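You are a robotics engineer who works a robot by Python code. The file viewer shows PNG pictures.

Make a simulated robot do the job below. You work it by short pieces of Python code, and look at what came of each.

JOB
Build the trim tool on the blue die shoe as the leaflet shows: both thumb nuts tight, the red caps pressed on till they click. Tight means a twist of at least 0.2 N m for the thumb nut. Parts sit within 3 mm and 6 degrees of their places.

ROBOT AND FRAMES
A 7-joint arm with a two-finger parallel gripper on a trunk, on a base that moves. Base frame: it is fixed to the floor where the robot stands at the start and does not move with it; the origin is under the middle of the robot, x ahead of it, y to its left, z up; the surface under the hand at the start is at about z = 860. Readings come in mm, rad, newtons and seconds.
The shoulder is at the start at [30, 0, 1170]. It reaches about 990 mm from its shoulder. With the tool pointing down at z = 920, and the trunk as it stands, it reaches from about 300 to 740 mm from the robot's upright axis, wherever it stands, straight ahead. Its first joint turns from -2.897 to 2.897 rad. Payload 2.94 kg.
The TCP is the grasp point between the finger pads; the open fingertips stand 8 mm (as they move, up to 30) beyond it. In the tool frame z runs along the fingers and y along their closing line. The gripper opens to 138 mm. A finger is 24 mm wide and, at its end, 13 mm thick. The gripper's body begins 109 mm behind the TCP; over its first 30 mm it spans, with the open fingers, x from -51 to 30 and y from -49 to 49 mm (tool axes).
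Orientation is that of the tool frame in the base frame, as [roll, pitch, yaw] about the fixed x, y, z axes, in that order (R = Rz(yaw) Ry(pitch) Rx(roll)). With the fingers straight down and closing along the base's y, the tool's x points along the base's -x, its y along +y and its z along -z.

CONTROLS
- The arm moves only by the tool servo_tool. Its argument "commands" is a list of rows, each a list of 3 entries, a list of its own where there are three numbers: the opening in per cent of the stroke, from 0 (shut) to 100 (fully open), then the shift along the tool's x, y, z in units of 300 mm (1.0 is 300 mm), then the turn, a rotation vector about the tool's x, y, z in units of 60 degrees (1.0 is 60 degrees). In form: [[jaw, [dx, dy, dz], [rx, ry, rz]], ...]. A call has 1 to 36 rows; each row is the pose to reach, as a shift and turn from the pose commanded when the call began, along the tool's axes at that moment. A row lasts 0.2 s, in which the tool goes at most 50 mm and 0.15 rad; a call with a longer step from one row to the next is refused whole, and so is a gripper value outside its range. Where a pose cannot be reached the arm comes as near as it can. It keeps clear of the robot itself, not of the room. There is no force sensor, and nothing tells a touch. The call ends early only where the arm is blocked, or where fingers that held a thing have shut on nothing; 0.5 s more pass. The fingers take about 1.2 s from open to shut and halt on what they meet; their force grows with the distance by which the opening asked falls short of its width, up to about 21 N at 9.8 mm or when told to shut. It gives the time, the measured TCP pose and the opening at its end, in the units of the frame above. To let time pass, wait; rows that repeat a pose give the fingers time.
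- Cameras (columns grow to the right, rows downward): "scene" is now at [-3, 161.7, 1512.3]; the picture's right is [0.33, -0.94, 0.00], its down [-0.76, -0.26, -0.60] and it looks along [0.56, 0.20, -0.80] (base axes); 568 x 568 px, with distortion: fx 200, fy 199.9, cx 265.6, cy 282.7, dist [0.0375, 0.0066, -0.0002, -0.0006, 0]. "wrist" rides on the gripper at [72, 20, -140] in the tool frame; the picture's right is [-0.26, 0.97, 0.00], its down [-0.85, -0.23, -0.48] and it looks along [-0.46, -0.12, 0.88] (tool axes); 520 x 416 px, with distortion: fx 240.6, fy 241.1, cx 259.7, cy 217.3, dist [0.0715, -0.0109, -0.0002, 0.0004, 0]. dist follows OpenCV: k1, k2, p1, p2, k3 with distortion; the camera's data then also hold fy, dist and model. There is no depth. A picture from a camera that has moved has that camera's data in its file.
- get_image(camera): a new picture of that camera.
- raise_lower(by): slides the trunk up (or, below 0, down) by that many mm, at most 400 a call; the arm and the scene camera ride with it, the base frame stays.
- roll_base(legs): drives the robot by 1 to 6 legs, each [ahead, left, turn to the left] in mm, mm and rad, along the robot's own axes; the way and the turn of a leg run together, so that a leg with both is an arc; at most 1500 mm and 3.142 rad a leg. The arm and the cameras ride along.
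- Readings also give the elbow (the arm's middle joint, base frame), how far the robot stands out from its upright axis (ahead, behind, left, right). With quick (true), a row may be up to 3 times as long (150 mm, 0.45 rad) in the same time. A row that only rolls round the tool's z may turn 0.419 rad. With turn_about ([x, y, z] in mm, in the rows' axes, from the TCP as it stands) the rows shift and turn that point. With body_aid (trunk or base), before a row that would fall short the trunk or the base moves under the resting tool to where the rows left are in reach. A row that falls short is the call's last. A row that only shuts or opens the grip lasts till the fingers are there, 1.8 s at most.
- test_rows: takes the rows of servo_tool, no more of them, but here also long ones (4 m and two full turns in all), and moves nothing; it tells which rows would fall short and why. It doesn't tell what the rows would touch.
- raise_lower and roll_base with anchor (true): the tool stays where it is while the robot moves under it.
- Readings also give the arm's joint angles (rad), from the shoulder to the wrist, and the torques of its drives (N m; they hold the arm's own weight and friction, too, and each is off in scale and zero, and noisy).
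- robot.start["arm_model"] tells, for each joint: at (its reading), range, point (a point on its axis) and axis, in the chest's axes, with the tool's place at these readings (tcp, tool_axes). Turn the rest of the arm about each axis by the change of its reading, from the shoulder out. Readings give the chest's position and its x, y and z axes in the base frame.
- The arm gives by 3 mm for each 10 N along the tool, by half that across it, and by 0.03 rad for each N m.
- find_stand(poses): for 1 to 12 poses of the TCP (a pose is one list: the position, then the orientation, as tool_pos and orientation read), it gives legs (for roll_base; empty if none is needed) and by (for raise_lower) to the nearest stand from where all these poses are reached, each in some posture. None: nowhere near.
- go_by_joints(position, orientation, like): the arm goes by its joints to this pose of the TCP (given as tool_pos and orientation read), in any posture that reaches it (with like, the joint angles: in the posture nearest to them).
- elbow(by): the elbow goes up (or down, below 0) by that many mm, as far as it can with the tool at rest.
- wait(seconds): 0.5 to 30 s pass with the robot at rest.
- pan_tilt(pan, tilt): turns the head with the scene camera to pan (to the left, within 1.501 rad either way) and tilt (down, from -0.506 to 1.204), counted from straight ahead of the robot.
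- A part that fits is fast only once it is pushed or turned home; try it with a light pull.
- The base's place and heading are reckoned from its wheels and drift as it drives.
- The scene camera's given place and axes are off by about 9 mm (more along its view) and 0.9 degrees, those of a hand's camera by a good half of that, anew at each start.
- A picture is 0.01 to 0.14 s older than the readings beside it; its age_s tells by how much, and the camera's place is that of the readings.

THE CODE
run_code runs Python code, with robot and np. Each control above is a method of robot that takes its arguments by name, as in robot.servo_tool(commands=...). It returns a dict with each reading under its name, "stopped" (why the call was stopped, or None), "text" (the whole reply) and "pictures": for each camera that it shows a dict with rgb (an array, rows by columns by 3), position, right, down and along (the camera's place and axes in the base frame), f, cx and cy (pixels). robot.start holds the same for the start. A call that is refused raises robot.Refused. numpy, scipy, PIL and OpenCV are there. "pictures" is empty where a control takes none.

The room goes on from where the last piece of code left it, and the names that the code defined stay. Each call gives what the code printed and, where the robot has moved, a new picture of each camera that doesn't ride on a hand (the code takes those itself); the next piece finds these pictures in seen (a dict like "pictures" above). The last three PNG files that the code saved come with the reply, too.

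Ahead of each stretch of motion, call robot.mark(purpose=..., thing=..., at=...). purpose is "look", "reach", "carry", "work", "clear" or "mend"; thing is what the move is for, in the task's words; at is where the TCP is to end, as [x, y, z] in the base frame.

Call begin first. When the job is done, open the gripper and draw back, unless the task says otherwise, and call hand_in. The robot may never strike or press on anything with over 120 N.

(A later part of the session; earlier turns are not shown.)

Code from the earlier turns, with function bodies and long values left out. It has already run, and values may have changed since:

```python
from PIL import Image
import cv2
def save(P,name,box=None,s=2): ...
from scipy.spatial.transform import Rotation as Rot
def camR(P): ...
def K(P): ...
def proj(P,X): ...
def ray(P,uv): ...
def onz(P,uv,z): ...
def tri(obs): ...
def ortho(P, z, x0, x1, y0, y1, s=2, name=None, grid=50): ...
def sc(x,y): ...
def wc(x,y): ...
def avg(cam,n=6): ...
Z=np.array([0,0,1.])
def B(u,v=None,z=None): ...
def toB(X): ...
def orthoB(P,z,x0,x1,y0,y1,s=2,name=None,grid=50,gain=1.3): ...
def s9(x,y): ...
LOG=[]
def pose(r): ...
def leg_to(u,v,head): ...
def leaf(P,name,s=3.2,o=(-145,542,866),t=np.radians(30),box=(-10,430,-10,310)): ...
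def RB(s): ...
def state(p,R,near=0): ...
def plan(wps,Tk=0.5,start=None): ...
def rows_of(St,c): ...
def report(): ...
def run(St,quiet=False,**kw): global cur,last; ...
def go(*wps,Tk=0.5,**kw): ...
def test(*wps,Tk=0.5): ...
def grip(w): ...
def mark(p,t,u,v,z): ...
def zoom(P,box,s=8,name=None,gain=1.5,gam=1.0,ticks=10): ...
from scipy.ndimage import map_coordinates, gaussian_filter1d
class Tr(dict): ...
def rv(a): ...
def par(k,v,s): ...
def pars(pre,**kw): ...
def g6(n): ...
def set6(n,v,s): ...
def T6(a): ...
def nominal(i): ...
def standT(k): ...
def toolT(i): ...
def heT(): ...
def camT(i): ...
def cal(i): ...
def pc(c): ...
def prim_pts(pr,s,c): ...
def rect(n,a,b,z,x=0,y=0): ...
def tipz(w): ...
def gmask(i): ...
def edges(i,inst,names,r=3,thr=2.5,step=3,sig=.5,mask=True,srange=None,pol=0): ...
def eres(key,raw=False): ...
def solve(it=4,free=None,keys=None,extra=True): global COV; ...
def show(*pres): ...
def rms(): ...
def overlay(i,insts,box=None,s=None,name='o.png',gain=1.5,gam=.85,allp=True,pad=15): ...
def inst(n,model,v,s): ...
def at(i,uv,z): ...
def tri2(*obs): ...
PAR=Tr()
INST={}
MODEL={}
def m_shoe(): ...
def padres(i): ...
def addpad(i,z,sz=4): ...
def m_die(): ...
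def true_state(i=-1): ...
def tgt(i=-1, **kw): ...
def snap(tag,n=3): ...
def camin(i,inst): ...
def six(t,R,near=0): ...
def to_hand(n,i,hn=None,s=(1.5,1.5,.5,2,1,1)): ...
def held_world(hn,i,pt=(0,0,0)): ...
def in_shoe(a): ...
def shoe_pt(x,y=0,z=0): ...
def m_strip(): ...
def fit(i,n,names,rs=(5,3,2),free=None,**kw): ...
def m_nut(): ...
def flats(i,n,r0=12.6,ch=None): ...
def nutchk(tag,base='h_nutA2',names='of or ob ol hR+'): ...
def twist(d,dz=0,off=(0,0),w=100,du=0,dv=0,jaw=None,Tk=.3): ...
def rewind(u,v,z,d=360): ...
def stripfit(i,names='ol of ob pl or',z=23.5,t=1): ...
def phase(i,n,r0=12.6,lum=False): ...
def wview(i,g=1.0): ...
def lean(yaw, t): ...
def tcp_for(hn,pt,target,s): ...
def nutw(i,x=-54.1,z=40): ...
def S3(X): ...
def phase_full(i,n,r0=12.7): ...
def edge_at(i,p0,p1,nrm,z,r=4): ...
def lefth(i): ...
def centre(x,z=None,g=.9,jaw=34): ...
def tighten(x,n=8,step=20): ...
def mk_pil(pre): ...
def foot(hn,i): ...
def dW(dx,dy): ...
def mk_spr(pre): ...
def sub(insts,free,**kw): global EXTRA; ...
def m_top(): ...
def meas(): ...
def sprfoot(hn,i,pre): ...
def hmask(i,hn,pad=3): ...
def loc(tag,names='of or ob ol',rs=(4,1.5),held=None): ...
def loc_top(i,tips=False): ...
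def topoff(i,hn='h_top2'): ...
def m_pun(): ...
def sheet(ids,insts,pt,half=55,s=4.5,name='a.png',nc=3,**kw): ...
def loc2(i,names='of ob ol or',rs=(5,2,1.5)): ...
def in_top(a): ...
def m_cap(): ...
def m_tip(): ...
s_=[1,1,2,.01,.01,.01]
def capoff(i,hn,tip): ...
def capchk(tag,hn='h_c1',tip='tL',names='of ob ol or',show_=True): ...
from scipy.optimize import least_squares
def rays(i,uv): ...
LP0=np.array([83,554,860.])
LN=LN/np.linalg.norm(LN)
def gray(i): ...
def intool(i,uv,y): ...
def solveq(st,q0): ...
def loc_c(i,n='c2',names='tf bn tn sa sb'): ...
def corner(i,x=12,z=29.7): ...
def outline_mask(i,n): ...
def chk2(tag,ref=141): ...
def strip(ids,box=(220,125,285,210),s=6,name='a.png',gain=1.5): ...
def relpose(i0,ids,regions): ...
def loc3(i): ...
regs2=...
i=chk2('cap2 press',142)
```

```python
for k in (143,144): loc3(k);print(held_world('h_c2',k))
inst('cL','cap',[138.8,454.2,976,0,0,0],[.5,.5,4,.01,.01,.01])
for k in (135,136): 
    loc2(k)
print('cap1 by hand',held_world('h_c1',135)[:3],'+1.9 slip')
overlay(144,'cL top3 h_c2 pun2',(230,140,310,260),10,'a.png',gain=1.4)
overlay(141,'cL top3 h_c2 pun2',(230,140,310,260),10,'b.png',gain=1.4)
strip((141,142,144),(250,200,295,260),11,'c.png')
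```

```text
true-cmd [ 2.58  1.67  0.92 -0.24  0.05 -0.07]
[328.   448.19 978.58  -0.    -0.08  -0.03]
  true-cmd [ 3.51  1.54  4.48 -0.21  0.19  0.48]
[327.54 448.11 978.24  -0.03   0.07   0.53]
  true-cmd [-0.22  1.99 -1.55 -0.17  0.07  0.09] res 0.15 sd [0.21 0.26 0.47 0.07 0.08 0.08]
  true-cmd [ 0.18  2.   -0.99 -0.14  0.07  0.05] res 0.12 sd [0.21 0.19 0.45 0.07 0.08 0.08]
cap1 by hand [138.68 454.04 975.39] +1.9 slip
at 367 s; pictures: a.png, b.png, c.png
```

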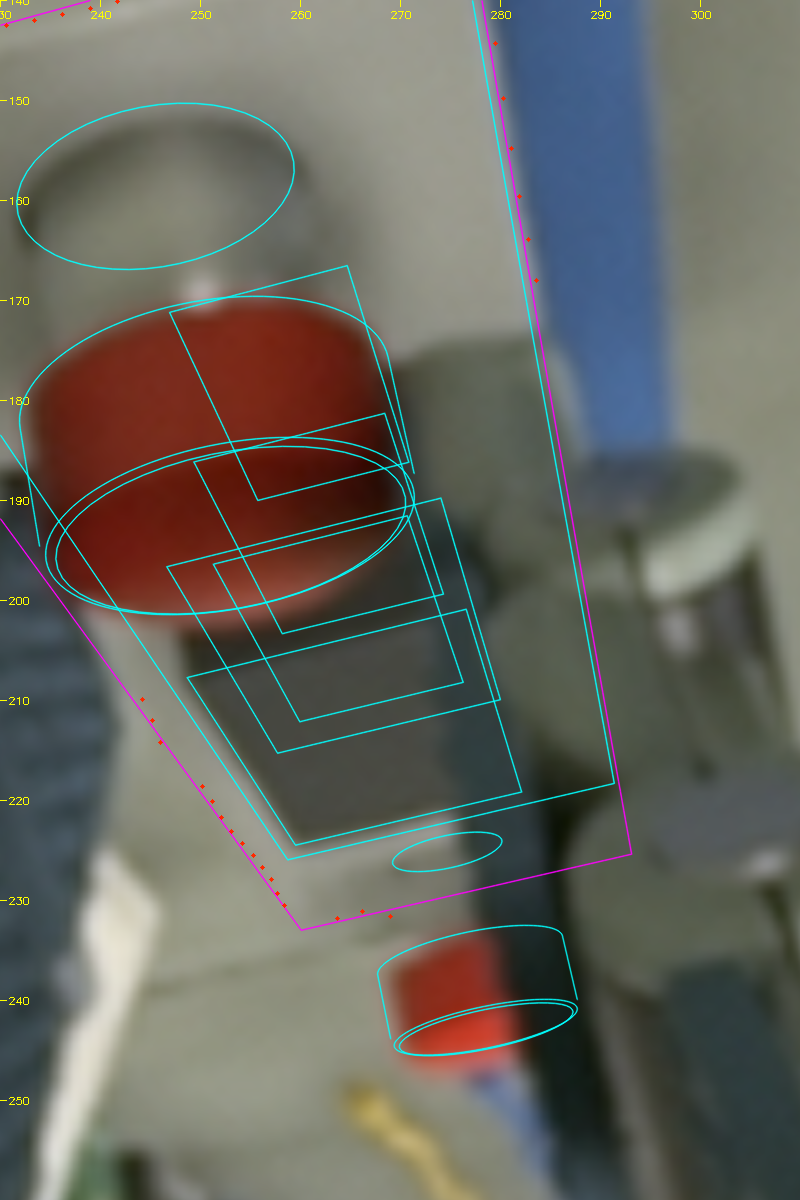

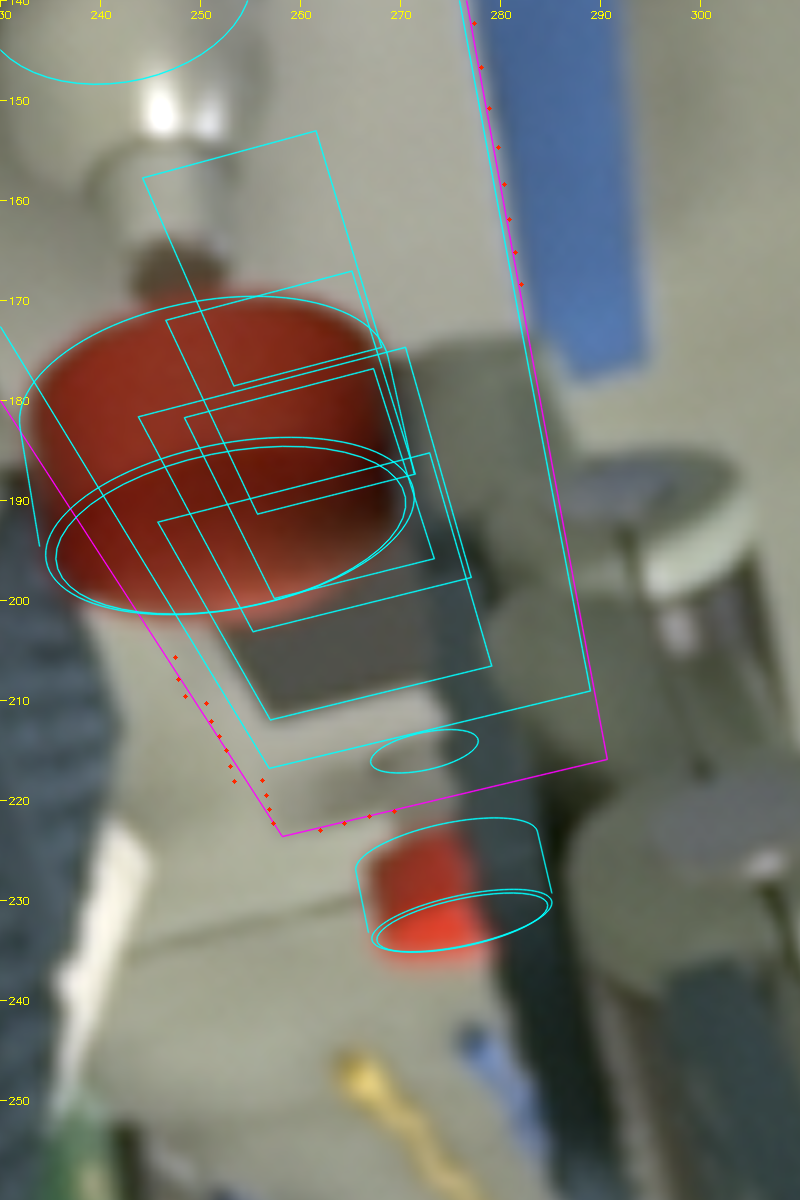

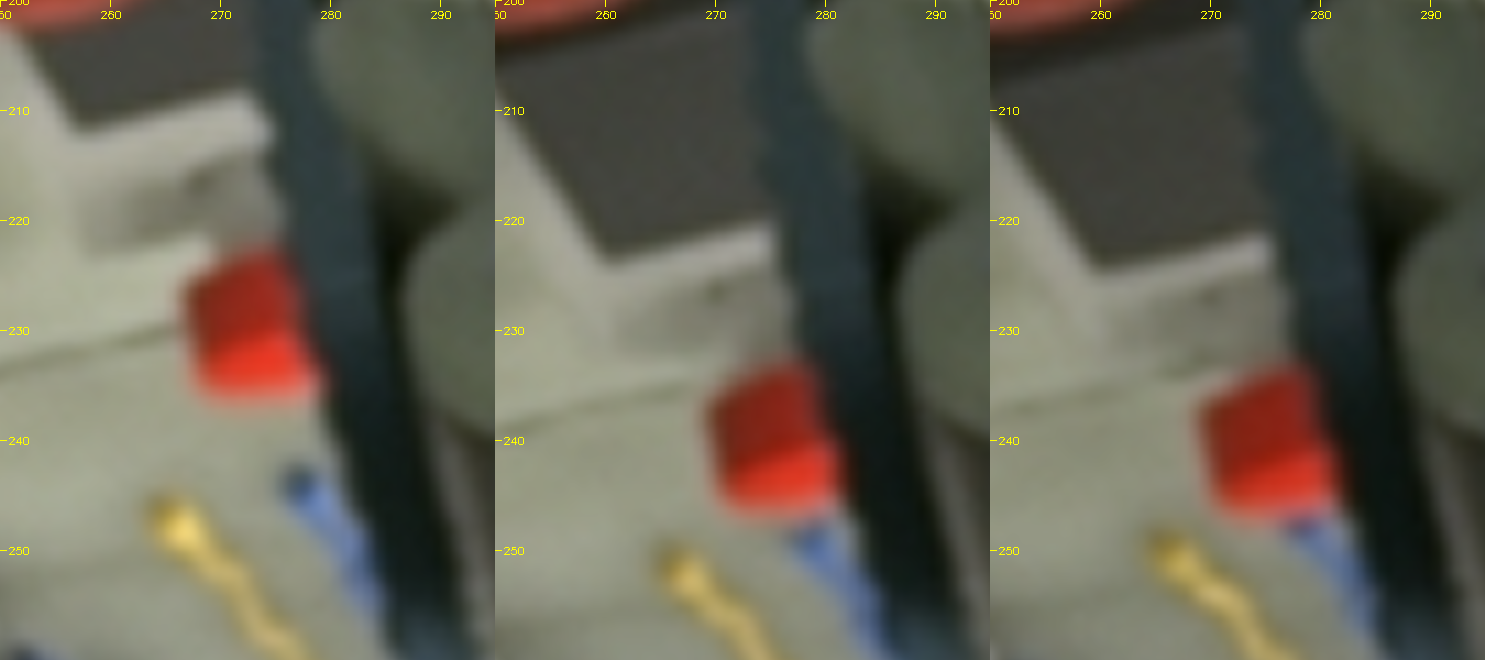

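```python
go(dict(du=-1.0,dz=-3.5,sp=12),Tk=0.2);i=chk2('cap2 press',142)
strip((143,144,i),s=7)
```

```text
t=367.5 cmd [334.2  447.   990.    90.13   0.    41.92   0.  ] 
  meas-cmd [ 2.44  1.9   6.4  -0.12  0.21  0.51] w 27.8 stopped None 
  q [0.668, 0.415, 0.141, 2.222, 0.668, 1.042, -2.606] tau [-0.75, -6.46, 1.06, -1.67, -1.04, -1.74, 0.11] trunk [-390.0, 64.0]
snap 145 cap2 press cam in tool [  74.05   21.11 -141.1 ] [-19.73 -26.02 102.95]
145 cap2 press d [-1.35 -0.41 -5.11  0.2   0.64 -0.05] dcmd [ -2.8   0.  -12. ] n 107 res 0.073
at 367 s; pictures: scene, a.png
```

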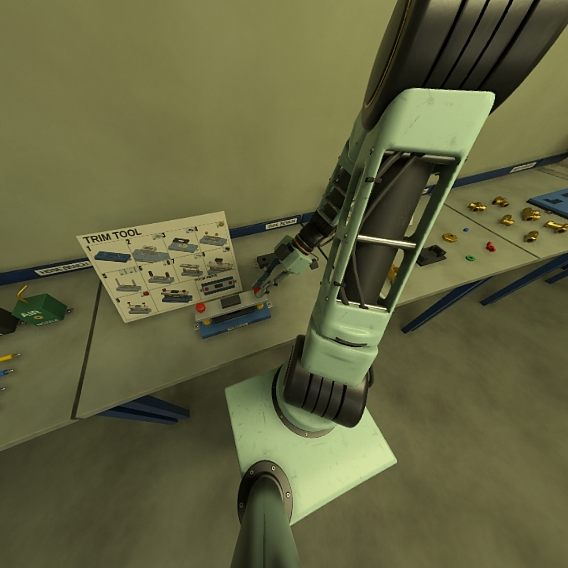

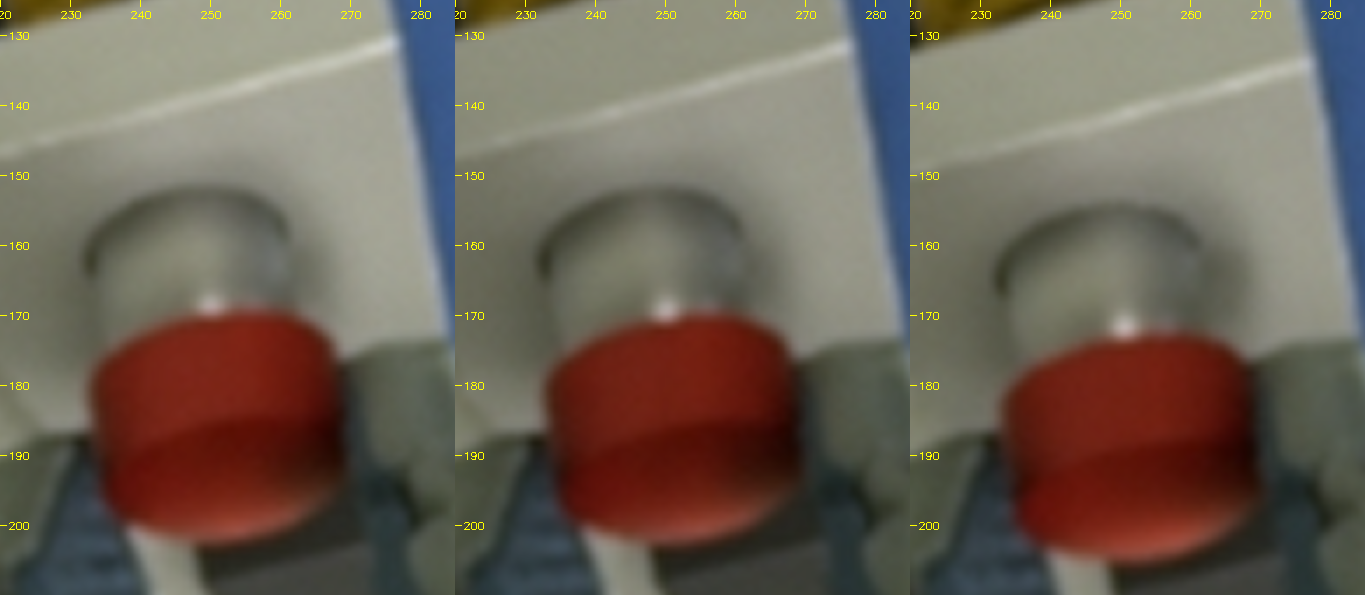

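```python
go(dict(u=335.9,z=996.9,sp=20),dict(z=999.7,sp=15),Tk=0.2);i=chk2('cap2 pull',142)
strip((142,145,i),s=7)
```

```text
t=368.6 cmd [335.9  447.   999.7   90.13   0.    41.92   0.  ] 
  meas-cmd [-1.67  1.21 -1.4  -0.18  0.17 -0.18] w 27.8 stopped None 
  q [0.663, 0.398, 0.143, 2.229, 0.663, 1.038, -2.595] tau [0.22, -13.76, 2.26, -4.96, 0.64, 1.75, 0.08] trunk [-390.0, 64.0]
snap 146 cap2 pull cam in tool [  73.52   19.5  -141.13] [-19.89 -26.02 102.66]
146 cap2 pull d [-2.62 -0.59 -3.5   0.17 -0.   -0.03] dcmd [-1.1  0.  -2.3] n 107 res 0.075
at 369 s; pictures: scene, a.png
```

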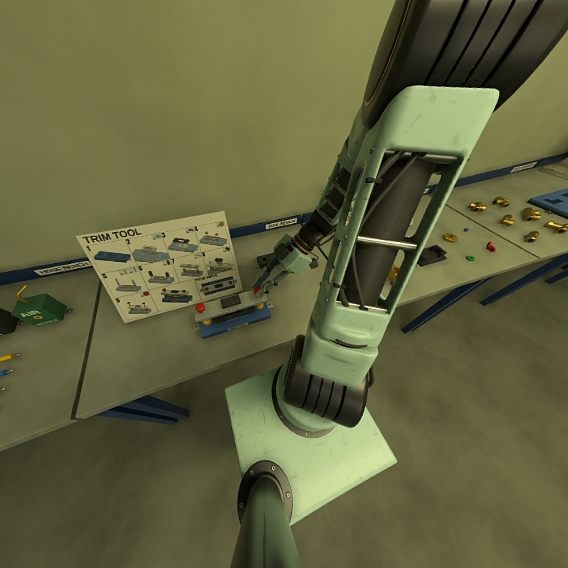

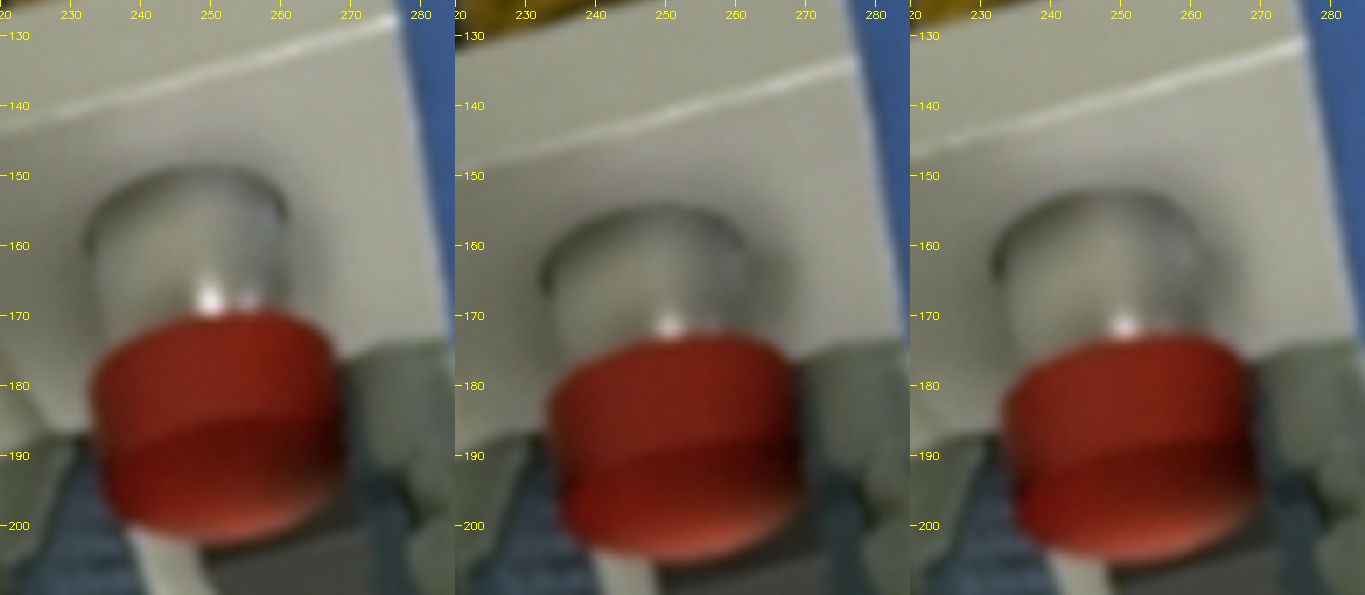

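```python
for k in (142,143,144,145,146):
    g=LOG[k]['rgb'].astype(float)[...,1];ys=np.arange(146,178);xs=248.2+(ys-150)*0.11
    pr=map_coordinates(g,[ys,xs],order=1);pr=pr/np.median(pr[10:18]);print(k,' '.join('%3d'%(100*x) for x in pr))
print('   ',' '.join('%3d'%y for y in ys))
strip((142,145,146),(236,146,266,180),16,gain=1.4)
```

```text
142 100  97  90  79  77  80  84  90  95  97 100  99 100  99  98  99 100 102 107 117 132 149 157 139  87  39  26  26  26  26  26  26
143 114 111 107 104 100  91  77  71  74  80  84  89  94  99 102 102 101 100  97  98  99 108 118 109  73  37  27  27  27  27  27  28
144 116 113 109 104 102  94  82  76  78  83  86  91  96  99 101 103 102 100  99  98 101 108 120 129 113  67  32  25  25  26  26  26
145 126 124 120 117 114 111 109 103  91  81  82  86  92  98 101 105 108 109 109 109 107 107 108 113 125 140 139 103  54  31  29  28
146 116 112 109 105 102  95  84  78  78  82  87  91  95  98 101 101 102 102 101 101 100  98 100 105 116 131 131  96  51  29  26  26
    146 147 148 149 150 151 152 153 154 155 156 157 158 159 160 161 162 163 164 165 166 167 168 169 170 171 172 173 174 175 176 177
at 369 s; pictures: a.png
```

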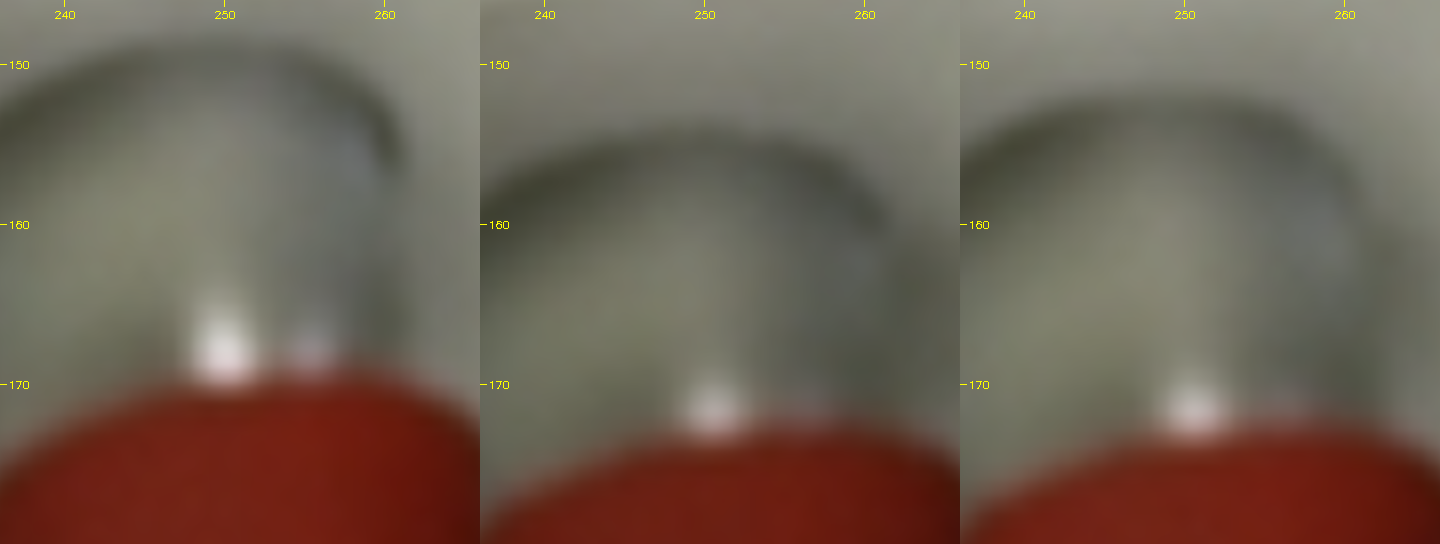

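```python
go(dict(u=335.7,z=995.3,sp=15),Tk=0.2);chk2('cap2 back',142)
mark('clear','second red cap',338,449,1028)
grip(43);k2=chk2('cap2 released',142)
mark('reach','first red cap',150,454.2,998)
go(dict(z=1028,sp=120),dict(u=148.7,v=452.3,z=1028),dict(z=998.5,sp=70))
snap('at cap1');i=len(LOG)-1
inst('cL','cap',[138.8,454.2,978.2,0,0,0],[.5,.5,4,.01,.01,.01]);loc_c(i,'cL');print(corner(i))
overlay(i,'cL top3 pun2',(0,0,520,416),2.5,'b.png',gain=1.2)
strip((145,k2,i),s=7)
```

```text
t=369.5 cmd [335.7  447.   995.3   90.13   0.    41.92   0.  ] 
  meas-cmd [ 1.42  1.    0.   -0.17  0.01  0.28] w 27.8 stopped None 
  q [0.667, 0.412, 0.141, 2.222, 0.665, 1.042, -2.601] tau [-0.2, -11.3, 0.85, -4.3, -0.25, 0.29, 0.17] trunk [-390.0, 64.0]
snap 147 cap2 back cam in tool [  72.75   19.49 -140.9 ] [-19.87 -26.   102.81]
147 cap2 back d [-1.57 -0.25 -5.49  0.11  0.48 -0.03] dcmd [-1.3  0.  -6.7] n 107 res 0.093
t=370.3 cmd [335.7  447.   995.3   90.13   0.    41.92  43.  ] 
  meas-cmd [ 1.27  1.66 -1.8  -0.17  0.01  0.28] w 43.6 stopped None 
  q [0.667, 0.417, 0.143, 2.222, 0.665, 1.038, -2.604] tau [0.08, -13.33, 1.04, -5.12, 0.21, 0.93, 0.16] trunk [-390.0, 64.0]
snap 148 cap2 released cam in tool [  72.56   20.6  -140.73] [-19.92 -26.13 102.76]
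148 cap2 released d [-1.81 -0.4  -7.58  0.1   0.53 -0.05] dcmd [-1.3  0.  -6.7] n 106 res 0.179
t=372.8 cmd [148.7  452.3  998.5   90.13   0.    41.92  43.  ] 
  meas-cmd [-1.71  2.13 -1.21 -0.13 -0.12  0.22] w 43.6 stopped None 
  q [0.375, 0.34, 0.398, 2.381, 1.007, 0.737, -2.442] tau [0.56, -11.75, 1.7, -5.02, 0.39, 0.84, 0.07] trunk [-390.0, 64.0]
snap 149 at cap1 cam in tool [  72.79   19.62 -140.7 ] [-19.85 -26.   102.84]
  true [147.99 455.41 997.04  89.94  -0.1   42.11] true-cmd [-0.71  3.11 -1.46 -0.18 -0.1   0.19] [0.4  0.14 0.23 0.08 0.08 0.08]
[136.98 455.35 966.96]
at 373 s; pictures: scene, b.png, a.png
```

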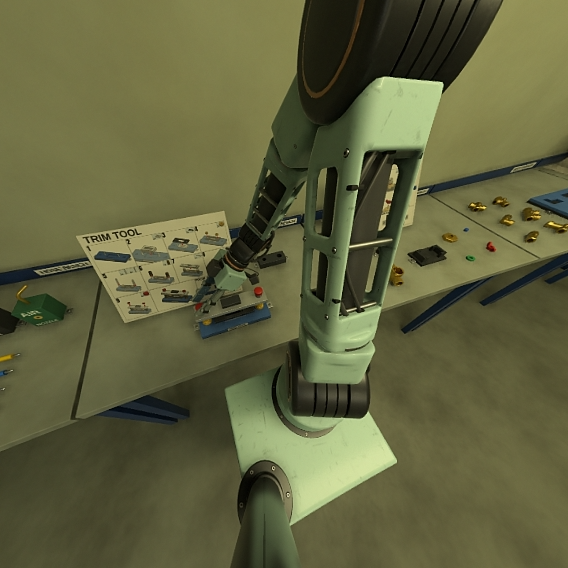

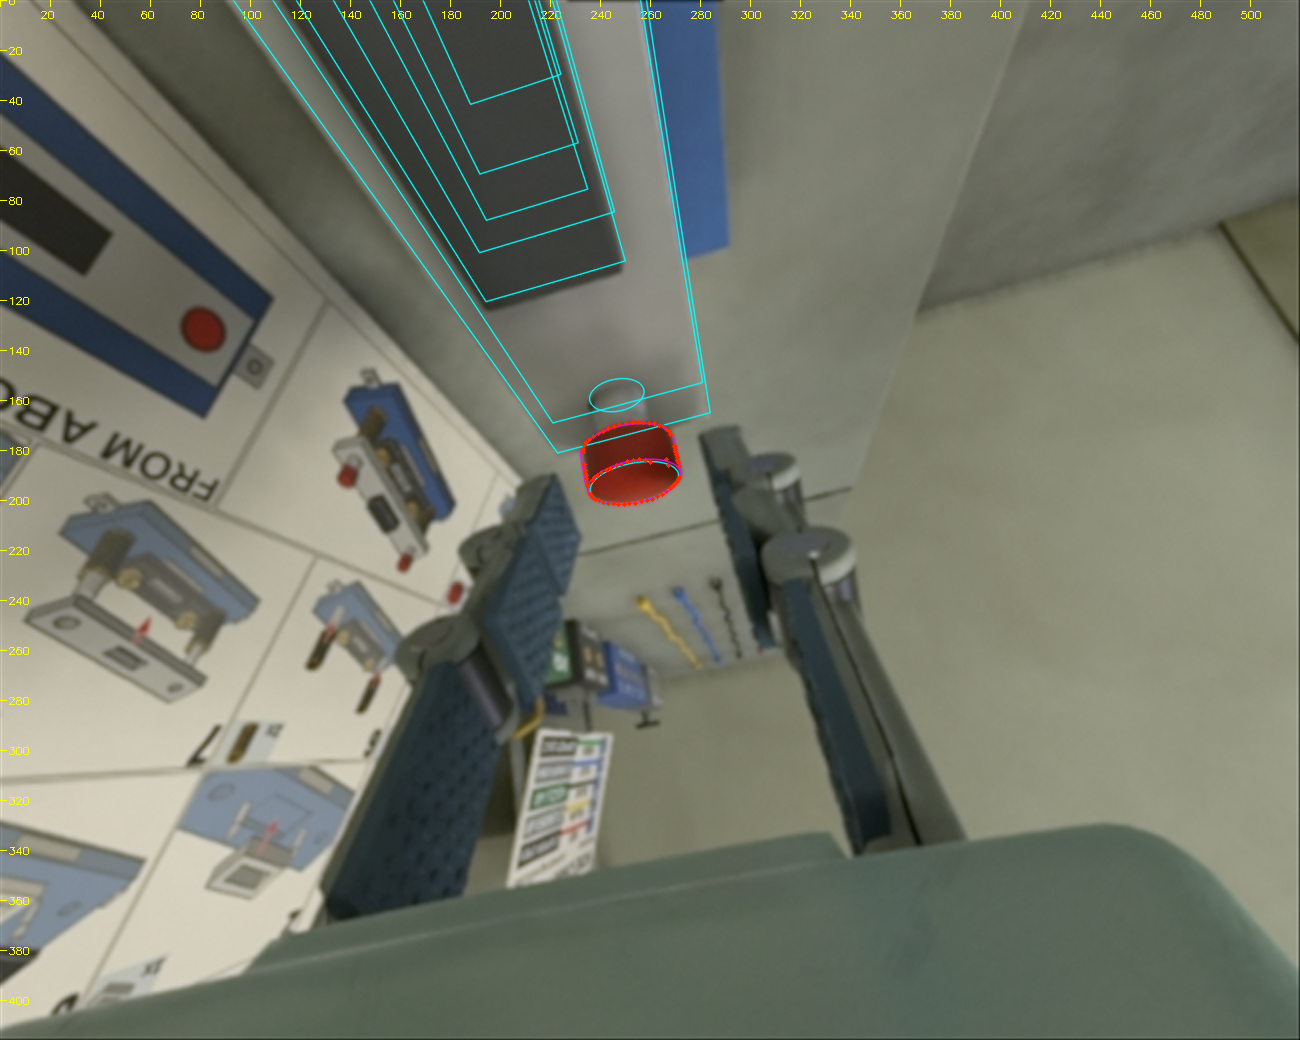

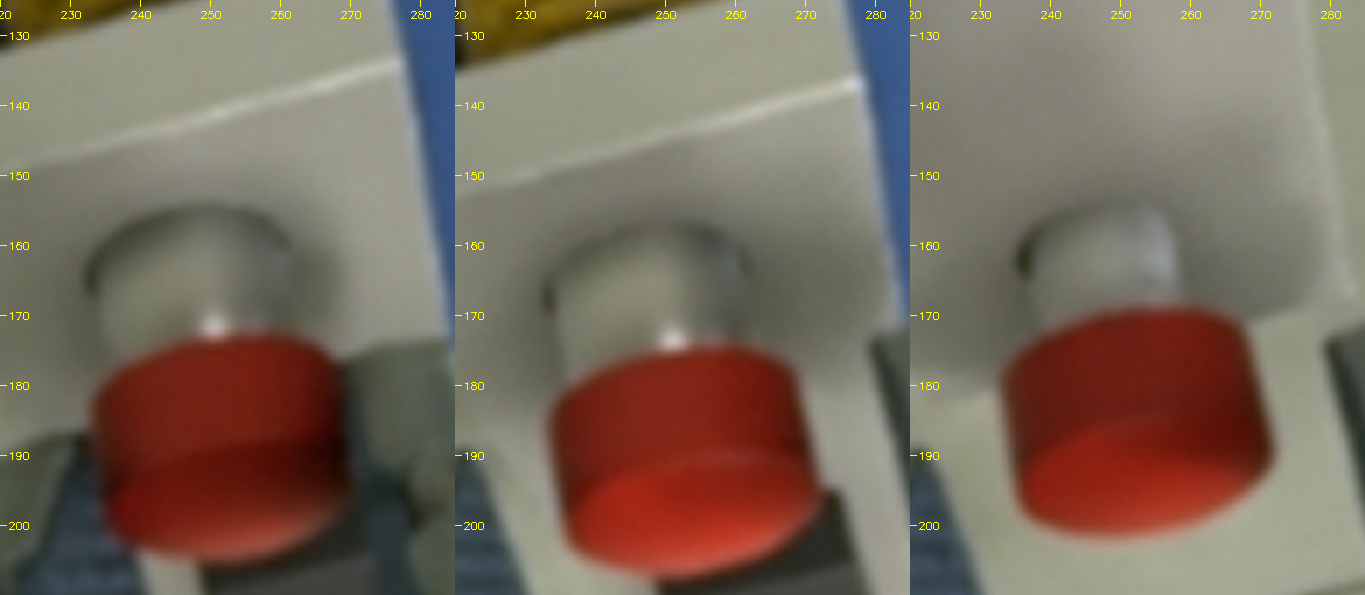

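```python
def m_prof():
    d={'t':('C',0,0,0,4.3),'n':('Cn',0,0,-8,5)}
    for z in (-11,-14): d['s%d'%z]=('Cn',0,0,z,PAR['PF.r'])
    d['sa']=('S',0,0,-40,-11,PAR['PF.r'],1);d['sb']=('S',0,0,-40,-11,PAR['PF.r'],-1)
    return d
MODEL['prof']=m_prof;pars('PF',r=(8,1))
print([n for n in INST if 'pil' in n])
inst('pf','prof',g6('pil1'),s_)
sheet((10,79),'pf',np.array(g6('pil1')[:3])-[0,0,8],half=30,s=9,nc=2,name='a.png')
Image.fromarray(np.hstack([zoom(LOG[10],(400,115,460,175),9),zoom(LOG[79],(222,190,282,250),9)])).save('b.png')
inst('pf','prof',[138.8,454.2,973.3,0,0,0],s_)
overlay(149,'pf cL',(220,140,285,210),10,'c.png')
```

```text
['pil1', 'pil2', 'h_pil1', 'h_pil2']
at 373 s; pictures: a.png, b.png, c.png
```

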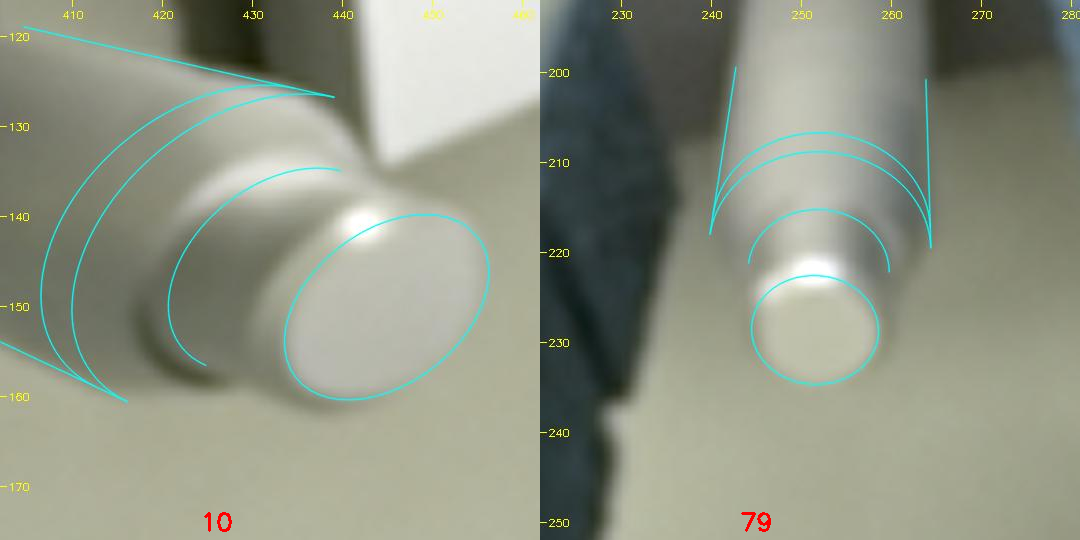

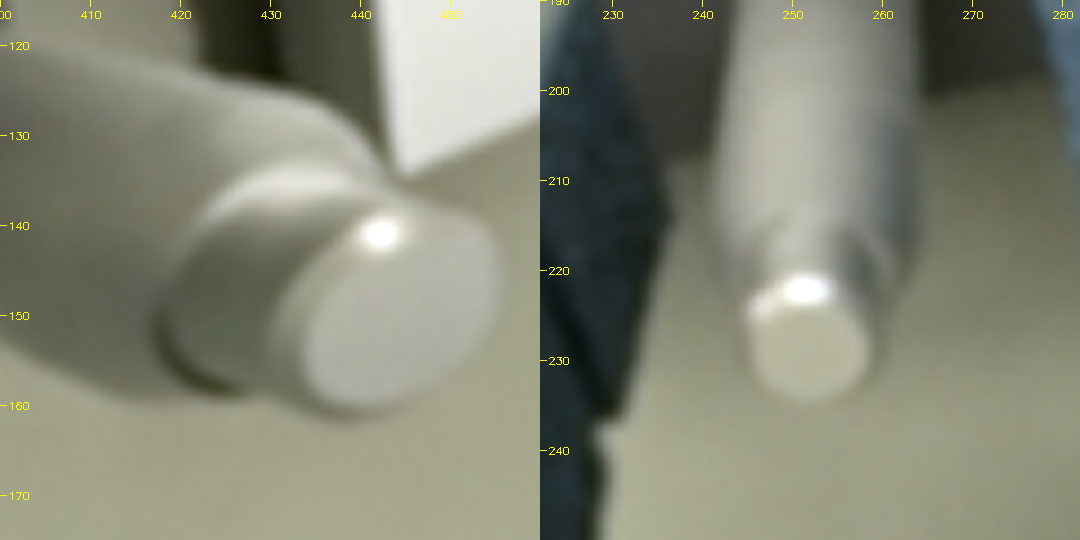

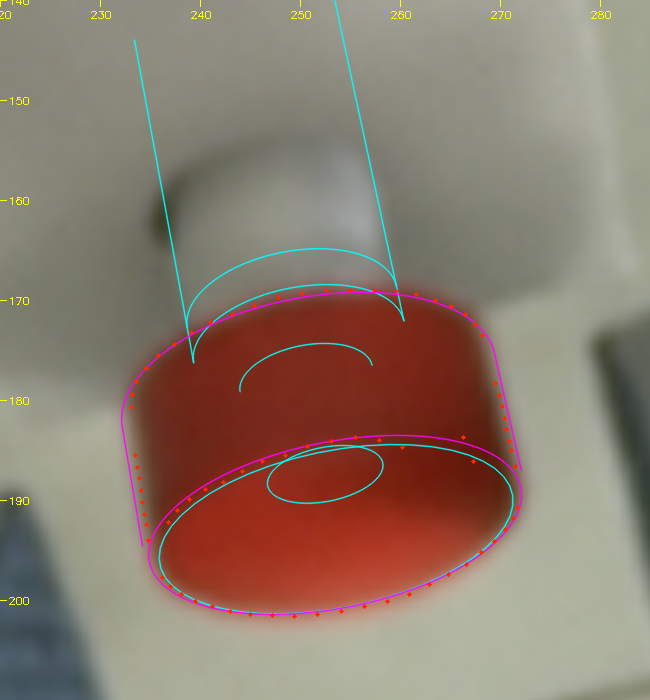

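```python
mark('work','first red cap',150,454.2,998)
regs3=[([(5,40),(125,125),(180,195),(160,300),(120,370),(10,390)],(LP0,LN)),([(185,112),(205,112),(205,132),(185,132)],((0,0,961),Z)),([(240,98),(258,98),(258,116),(240,116)],((0,0,961),Z)),([(283,90),(300,90),(300,108),(283,108)],((0,0,879),Z))]
go(dict(dv=-0.8,jaw=36,t=0.2),Tk=0.2,quiet=True);grip(0)
snap('cap1 regrip');a_=len(LOG)-1;relpose(149,(a_,),regs3)
go(dict(dz=3.4,sp=15),Tk=0.2)
snap('cap1 pull 2');b_=len(LOG)-1;relpose(149,(b_,),regs3)
strip((149,a_,b_),(230,142,270,182),12,gain=1.5)
for k in (149,a_,b_):
    g=LOG[k]['rgb'].astype(float)[...,1];ys=np.arange(146,178);xs=248.2+(ys-150)*0.11
    pr=map_coordinates(g,[ys,xs],order=1);pr=pr/np.median(pr[10:18]);print(k,' '.join('%3d'%(100*x) for x in pr))
print('   ',' '.join('%3d'%y for y in ys))
```

```text
t=374.7 cmd [148.7  451.5  998.5   90.13   0.    41.92   0.  ] 
  meas-cmd [-0.87  0.65 -1.41 -0.13 -0.12  0.22] w 28.3 stopped None 
  q [0.379, 0.342, 0.396, 2.382, 1.007, 0.737, -2.445] tau [0.56, -10.34, 1.69, -4.62, 0.25, 0.91, 0.16] trunk [-390.0, 64.0]
snap 150 cap1 regrip cam in tool [  72.42   17.98 -141.04] [-19.67 -25.98 102.82]
150 cap1 regrip d [ 0.99 -0.52 -0.74  0.03  0.01 -0.04] dcmd [-0.  -0.8  0. ] n 140 res 0.037
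t=375.6 cmd [ 148.7   451.5  1001.9    90.13    0.     41.92    0.  ] 
  meas-cmd [-0.93  1.51 -2.41 -0.09 -0.1   0.16] w 28.3 stopped None 
  q [0.377, 0.333, 0.396, 2.381, 1.004, 0.742, -2.436] tau [0.35, -10.66, 1.87, -5.7, 0.39, 1.23, 0.17] trunk [-390.0, 64.0]
snap 151 cap1 pull 2 cam in tool [  73.91   19.69 -140.59] [-19.83 -26.08 102.74]
151 cap1 pull 2 d [ 0.92 -0.29  1.93  0.07 -0.07 -0.04] dcmd [-0.  -0.8  3.4] n 140 res 0.048
149  97  95  94  92  89  87  85  81  80  82  85  89  94  98 101 103 104 103  99  95  92  89  81  63  38  25  24  23  23  24  24  24
150 113 112 109 105 103 100  98  96  94  90  88  90  94  98 101 105 107 110 111 110 106 100  96  93  83  61  38  27  26  25  25  26
151  97  95  92  89  88  85  79  75  77  81  86  91  96  99 100 100 101 101 100  97  92  87  83  78  70  53  34  26  23  23  22  22
    146 147 148 149 150 151 152 153 154 155 156 157 158 159 160 161 162 163 164 165 166 167 168 169 170 171 172 173 174 175 176 177
at 376 s; pictures: scene, a.png
```

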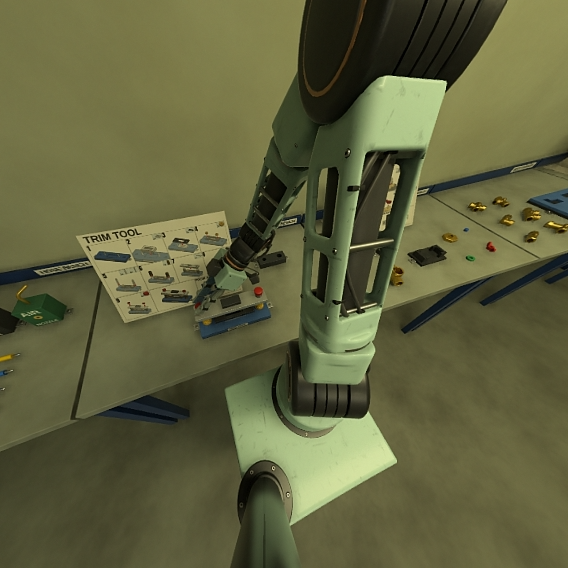

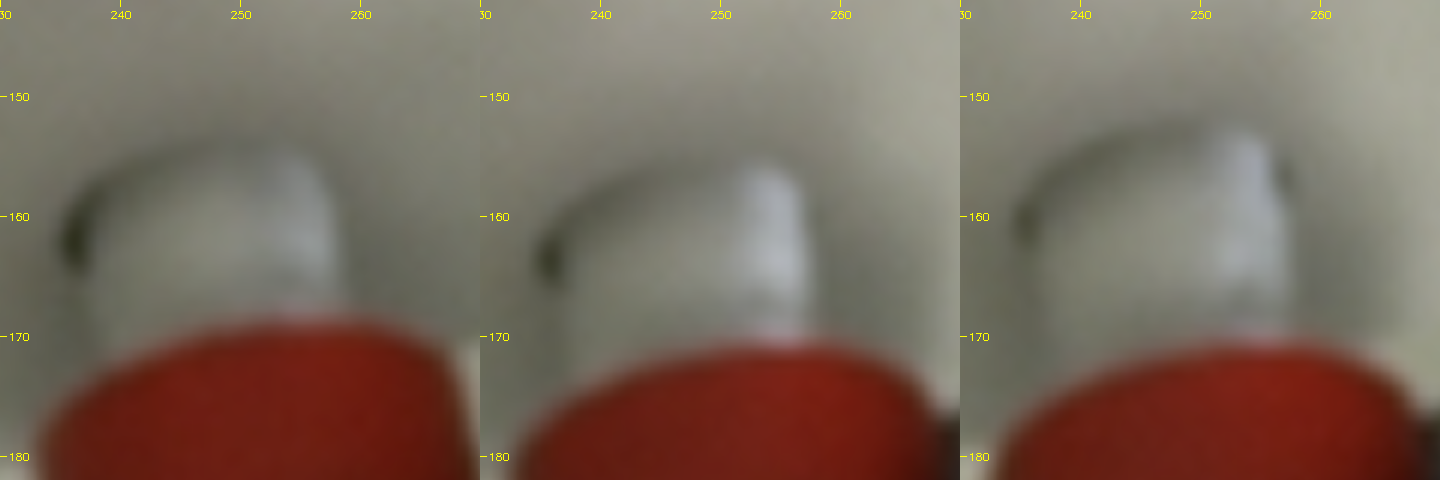

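```python
for k in (a_,b_):
    g=LOG[k]['rgb'].astype(float)[...,2];ys=np.arange(150,176);xs=253.5+(ys-156)*0.11
    pr=map_coordinates(g,[ys,xs],order=1);pr=pr/np.median(pr[8:14]);print(k,' '.join('%3d'%(100*x) for x in pr))
print('   ',' '.join('%3d'%y for y in ys))
go(dict(du=-0.3,z=996.8,sp=15),Tk=0.2)
snap('cap1 back');c_=len(LOG)-1;relpose(149,(c_,),regs3)
mark('clear','first red cap',330,375,1080)
grip(46)
snap('cap1 released');d_=len(LOG)-1;relpose(149,(d_,),regs3)
strip((149,c_,d_),(225,140,280,210),9,gain=1.5)
test(dict(z=1035,sp=120),dict(u=330,v=375,z=1080,jaw=90,**lean(62,35)))
```

```text
150  73  72  69  68  65  69  78  90  97  99  98 100 103 107 106 100  93  83  81  85  78  48  18  13  13  13
151  72  71  72  79  89  95  98  98 100 101  99  98  99 100  96  88  79  73  71  73  68  42  18  13  12  12
    150 151 152 153 154 155 156 157 158 159 160 161 162 163 164 165 166 167 168 169 170 171 172 173 174 175
t=376.3 cmd [148.4  451.5  996.8   90.13   0.    41.92   0.  ] 
  meas-cmd [-0.44  1.28 -0.11 -0.11  0.06  0.34] w 28.3 stopped None 
  q [0.382, 0.344, 0.396, 2.382, 1.012, 0.738, -2.454] tau [1.0, -9.8, 1.36, -3.67, -0.05, 0.49, 0.06] trunk [-390.0, 64.0]
snap 152 cap1 back cam in tool [  72.5    19.42 -140.24] [-19.98 -26.07 102.75]
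152 cap1 back d [ 1.25 -0.75 -0.71  0.09  0.2  -0.03] dcmd [-0.3 -0.8 -1.7] n 140 res 0.04
t=377.1 cmd [148.4  451.5  996.8   90.13   0.    41.92  46.  ] 
  meas-cmd [ 0.36  1.41 -1.91 -0.12 -0.26 -0.01] w 45.8 stopped None 
  q [0.377, 0.344, 0.394, 2.381, 1.004, 0.733, -2.442] tau [0.29, -11.33, 1.78, -4.98, 0.12, 0.86, 0.12] trunk [-390.0, 64.0]
snap 153 cap1 released cam in tool [  73.13   19.1  -139.48] [-19.83 -25.97 102.87]
153 cap1 released d [ 1.9  -0.75 -2.16 -0.14 -0.25 -0.04] dcmd [-0.3 -0.8 -1.7] n 140 res 0.043
9 rows: would fall short: row 8, 9 (row 8: joint 4 at its end (1 is at the shoulder); short by 24.0 mm and 0.07 rad; the last pose is in reach with the trunk moved by -50.0 mm; with body_aid the robot looks for a place from which the rows are in reach)
at 377 s; pictures: scene, a.png
```

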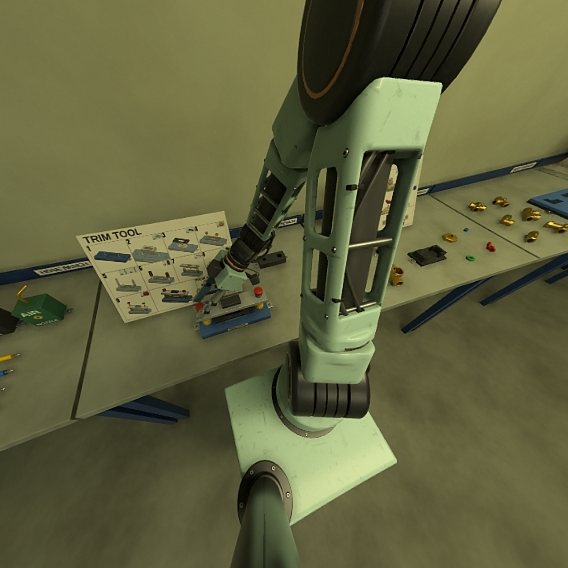

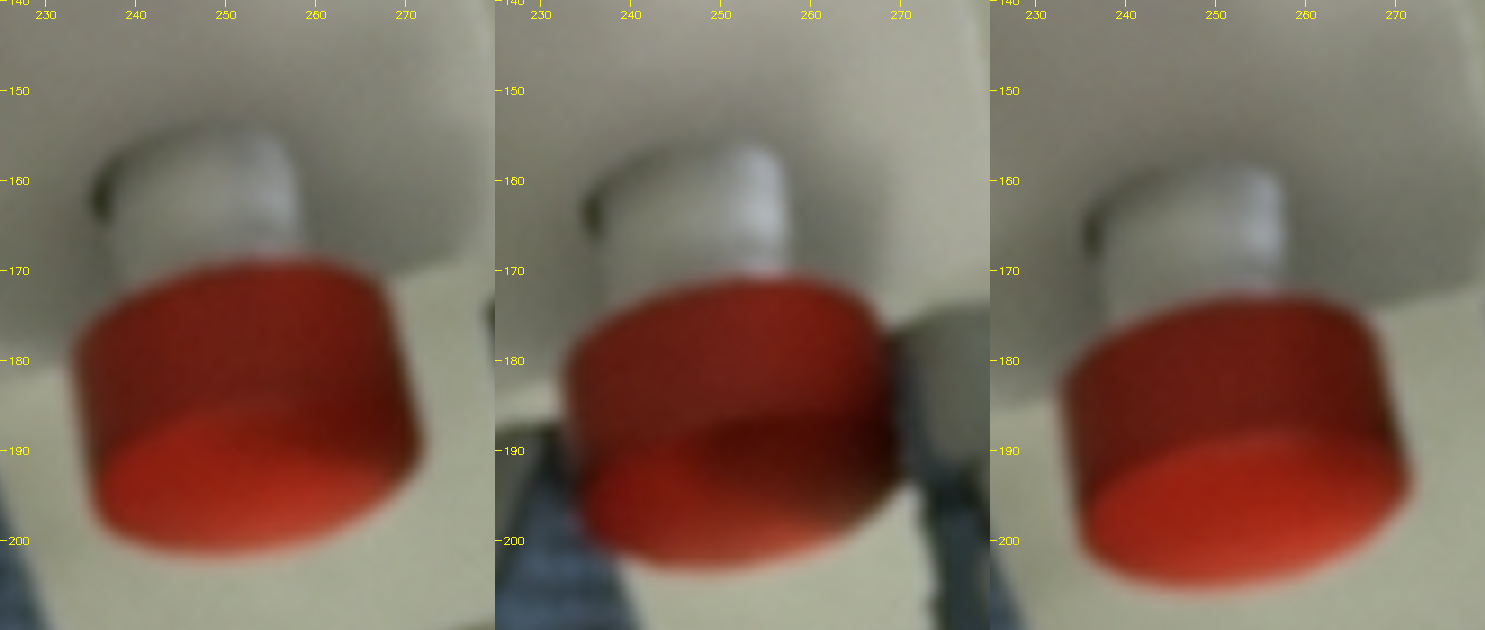

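```python
def redge(k,y):
    g=LOG[k]['rgb'].astype(float)@[.3,.5,.6];xs=np.arange(254,262,.05);pr=map_coordinates(g,[np.full_like(xs,y),xs],order=3);d=gaussian_filter1d(pr,10,order=1);return xs[np.argmin(d)]
for y in range(156,171): print(y,[round(redge(k,y),2) for k in (150,151,152)], round(redge(153,y+2),2), round(redge(149,y-2),2))
ims=[]
for k in (150,151,152):
    g=LOG[k]['rgb'].astype(np.float32)@np.array([.3,.59,.11],np.float32);c=g[148:180,228:268];c=c/np.median(g[158:164,243:250]);c=cv2.resize(c,None,fx=12,fy=12,interpolation=cv2.INTER_CUBIC);ims.append(np.clip((c-.6)/.6*255,0,255).astype(np.uint8))
Image.fromarray(np.hstack(ims)).save('a.png')
test(dict(z=1035,sp=120),dict(u=360,v=440,z=1085,jaw=90))
```

```text
156 [np.float64(255.25), np.float64(255.8), np.float64(255.15)] 254.8 254.75
157 [np.float64(255.9), np.float64(255.9), np.float64(255.65)] 256.5 255.9
158 [np.float64(256.45), np.float64(256.15), np.float64(256.3)] 256.75 256.25
159 [np.float64(256.6), np.float64(256.5), np.float64(256.65)] 257.05 256.65
160 [np.float64(256.7), np.float64(256.8), np.float64(256.8)] 257.25 257.2
161 [np.float64(256.8), np.float64(256.95), np.float64(256.95)] 257.3 257.5
162 [np.float64(257.05), np.float64(257.2), np.float64(257.05)] 257.3 257.7
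163 [np.float64(257.1), np.float64(257.15), np.float64(257.2)] 257.35 257.8
164 [np.float64(257.2), np.float64(257.25), np.float64(257.15)] 257.5 257.8
165 [np.float64(257.2), np.float64(257.45), np.float64(257.3)] 257.4 257.85
166 [np.float64(257.35), np.float64(257.5), np.float64(257.3)] 257.4 258.0
167 [np.float64(257.45), np.float64(257.6), np.float64(257.35)] 257.5 258.2
168 [np.float64(257.1), np.float64(257.25), np.float64(257.45)] 257.65 258.3
169 [np.float64(257.1), np.float64(257.3), np.float64(257.2)] 256.6 258.85
170 [np.float64(256.9), np.float64(257.15), np.float64(257.15)] 256.7 258.45
10 rows: every row is in reach
at 377 s; pictures: scene, a.png
```

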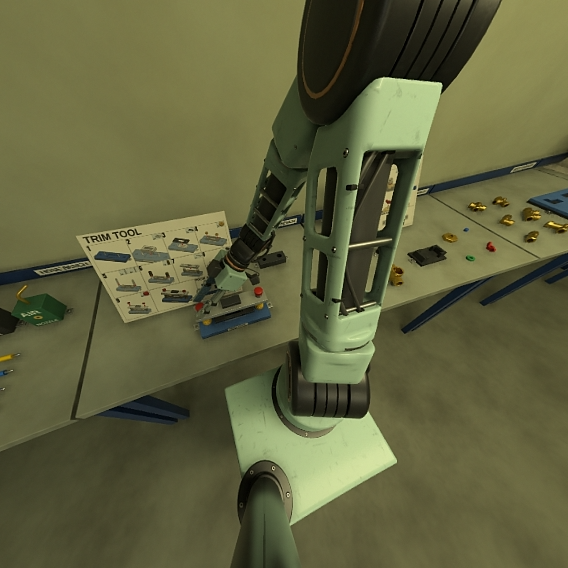

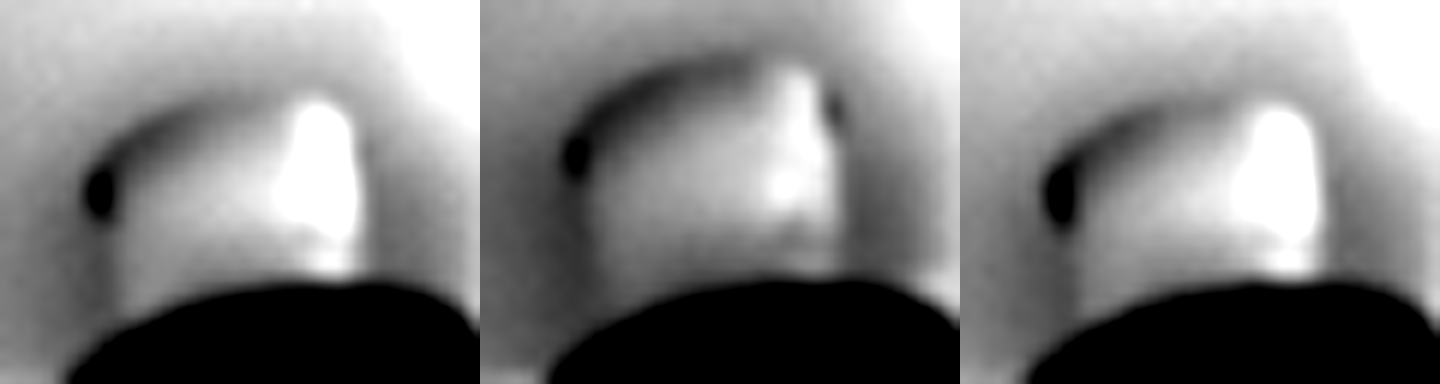

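```python
mark('clear','trim tool',400,445,1090)
go(dict(z=1035,sp=120),dict(u=400,v=443,z=1090,jaw=110))
snap('final');i=len(LOG)-1
hmask(i,'pun2')
for r in (4,1.5):
    M=list(LOG[i]['mask']);hmask(i,'top3',2);edges(i,'shoe','of ob or',r,thr=1.5);LOG[i]['mask']=M
    edges(i,'top3','of ob ur ol or',r,thr=1.5);solve(free=(f'v{i}.',),keys=[(i,'top3'),(i,'shoe')],extra=False,rb=r*.6)
inst('cL2','cap',[138.6,454.2,978,0,0,0],[.3,.5,4,.01,.01,.01]);inst('cR2','cap',[327,448.6,978,0,0,0],[.3,.5,4,.01,.01,.01])
for n in ('cL2','cR2'): fit(i,n,'tf bn',(3,1.5),step=2)
show('cL2','cR2')
zoom(LOG[i],(0,0,520,416),2.5,'a.png',ticks=50,gain=1.2);overlay(i,'cL2 cR2 top3 pun2',None,None,'b.png',gain=1.2)
P=robot.get_image(camera='scene')['pictures']['scene'];zoom(P,(60,190,320,400),5,'c.png');
```

```text
t=379.8 cmd [ 400.    443.   1090.     90.13    0.     41.92  110.  ] 
  meas-cmd [-0.86  0.15 -1.83 -0.   -0.1  -0.12] w 108.4 stopped None 
  q [0.747, 0.272, 0.079, 2.056, 0.541, 1.353, -2.512] tau [-0.15, -12.63, 1.05, -6.15, 0.46, 0.86, 0.16] trunk [-390.0, 64.0]
snap 154 final cam in tool [  73.56   20.25 -141.3 ] [-19.73 -26.14 102.88]
cL2 0=138.59(0.30) 1=454.17(0.45) 2=976.60(0.32) 3=-0.00(0.01) 4=-0.00(0.01) 5=-0.00(0.01)
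cR2 0=326.97(0.30) 1=448.35(0.28) 2=977.75(0.37) 3=0.00(0.01) 4=-0.00(0.01) 5=0.00(0.01)
at 380 s; pictures: scene, a.png, b.png, c.png
```

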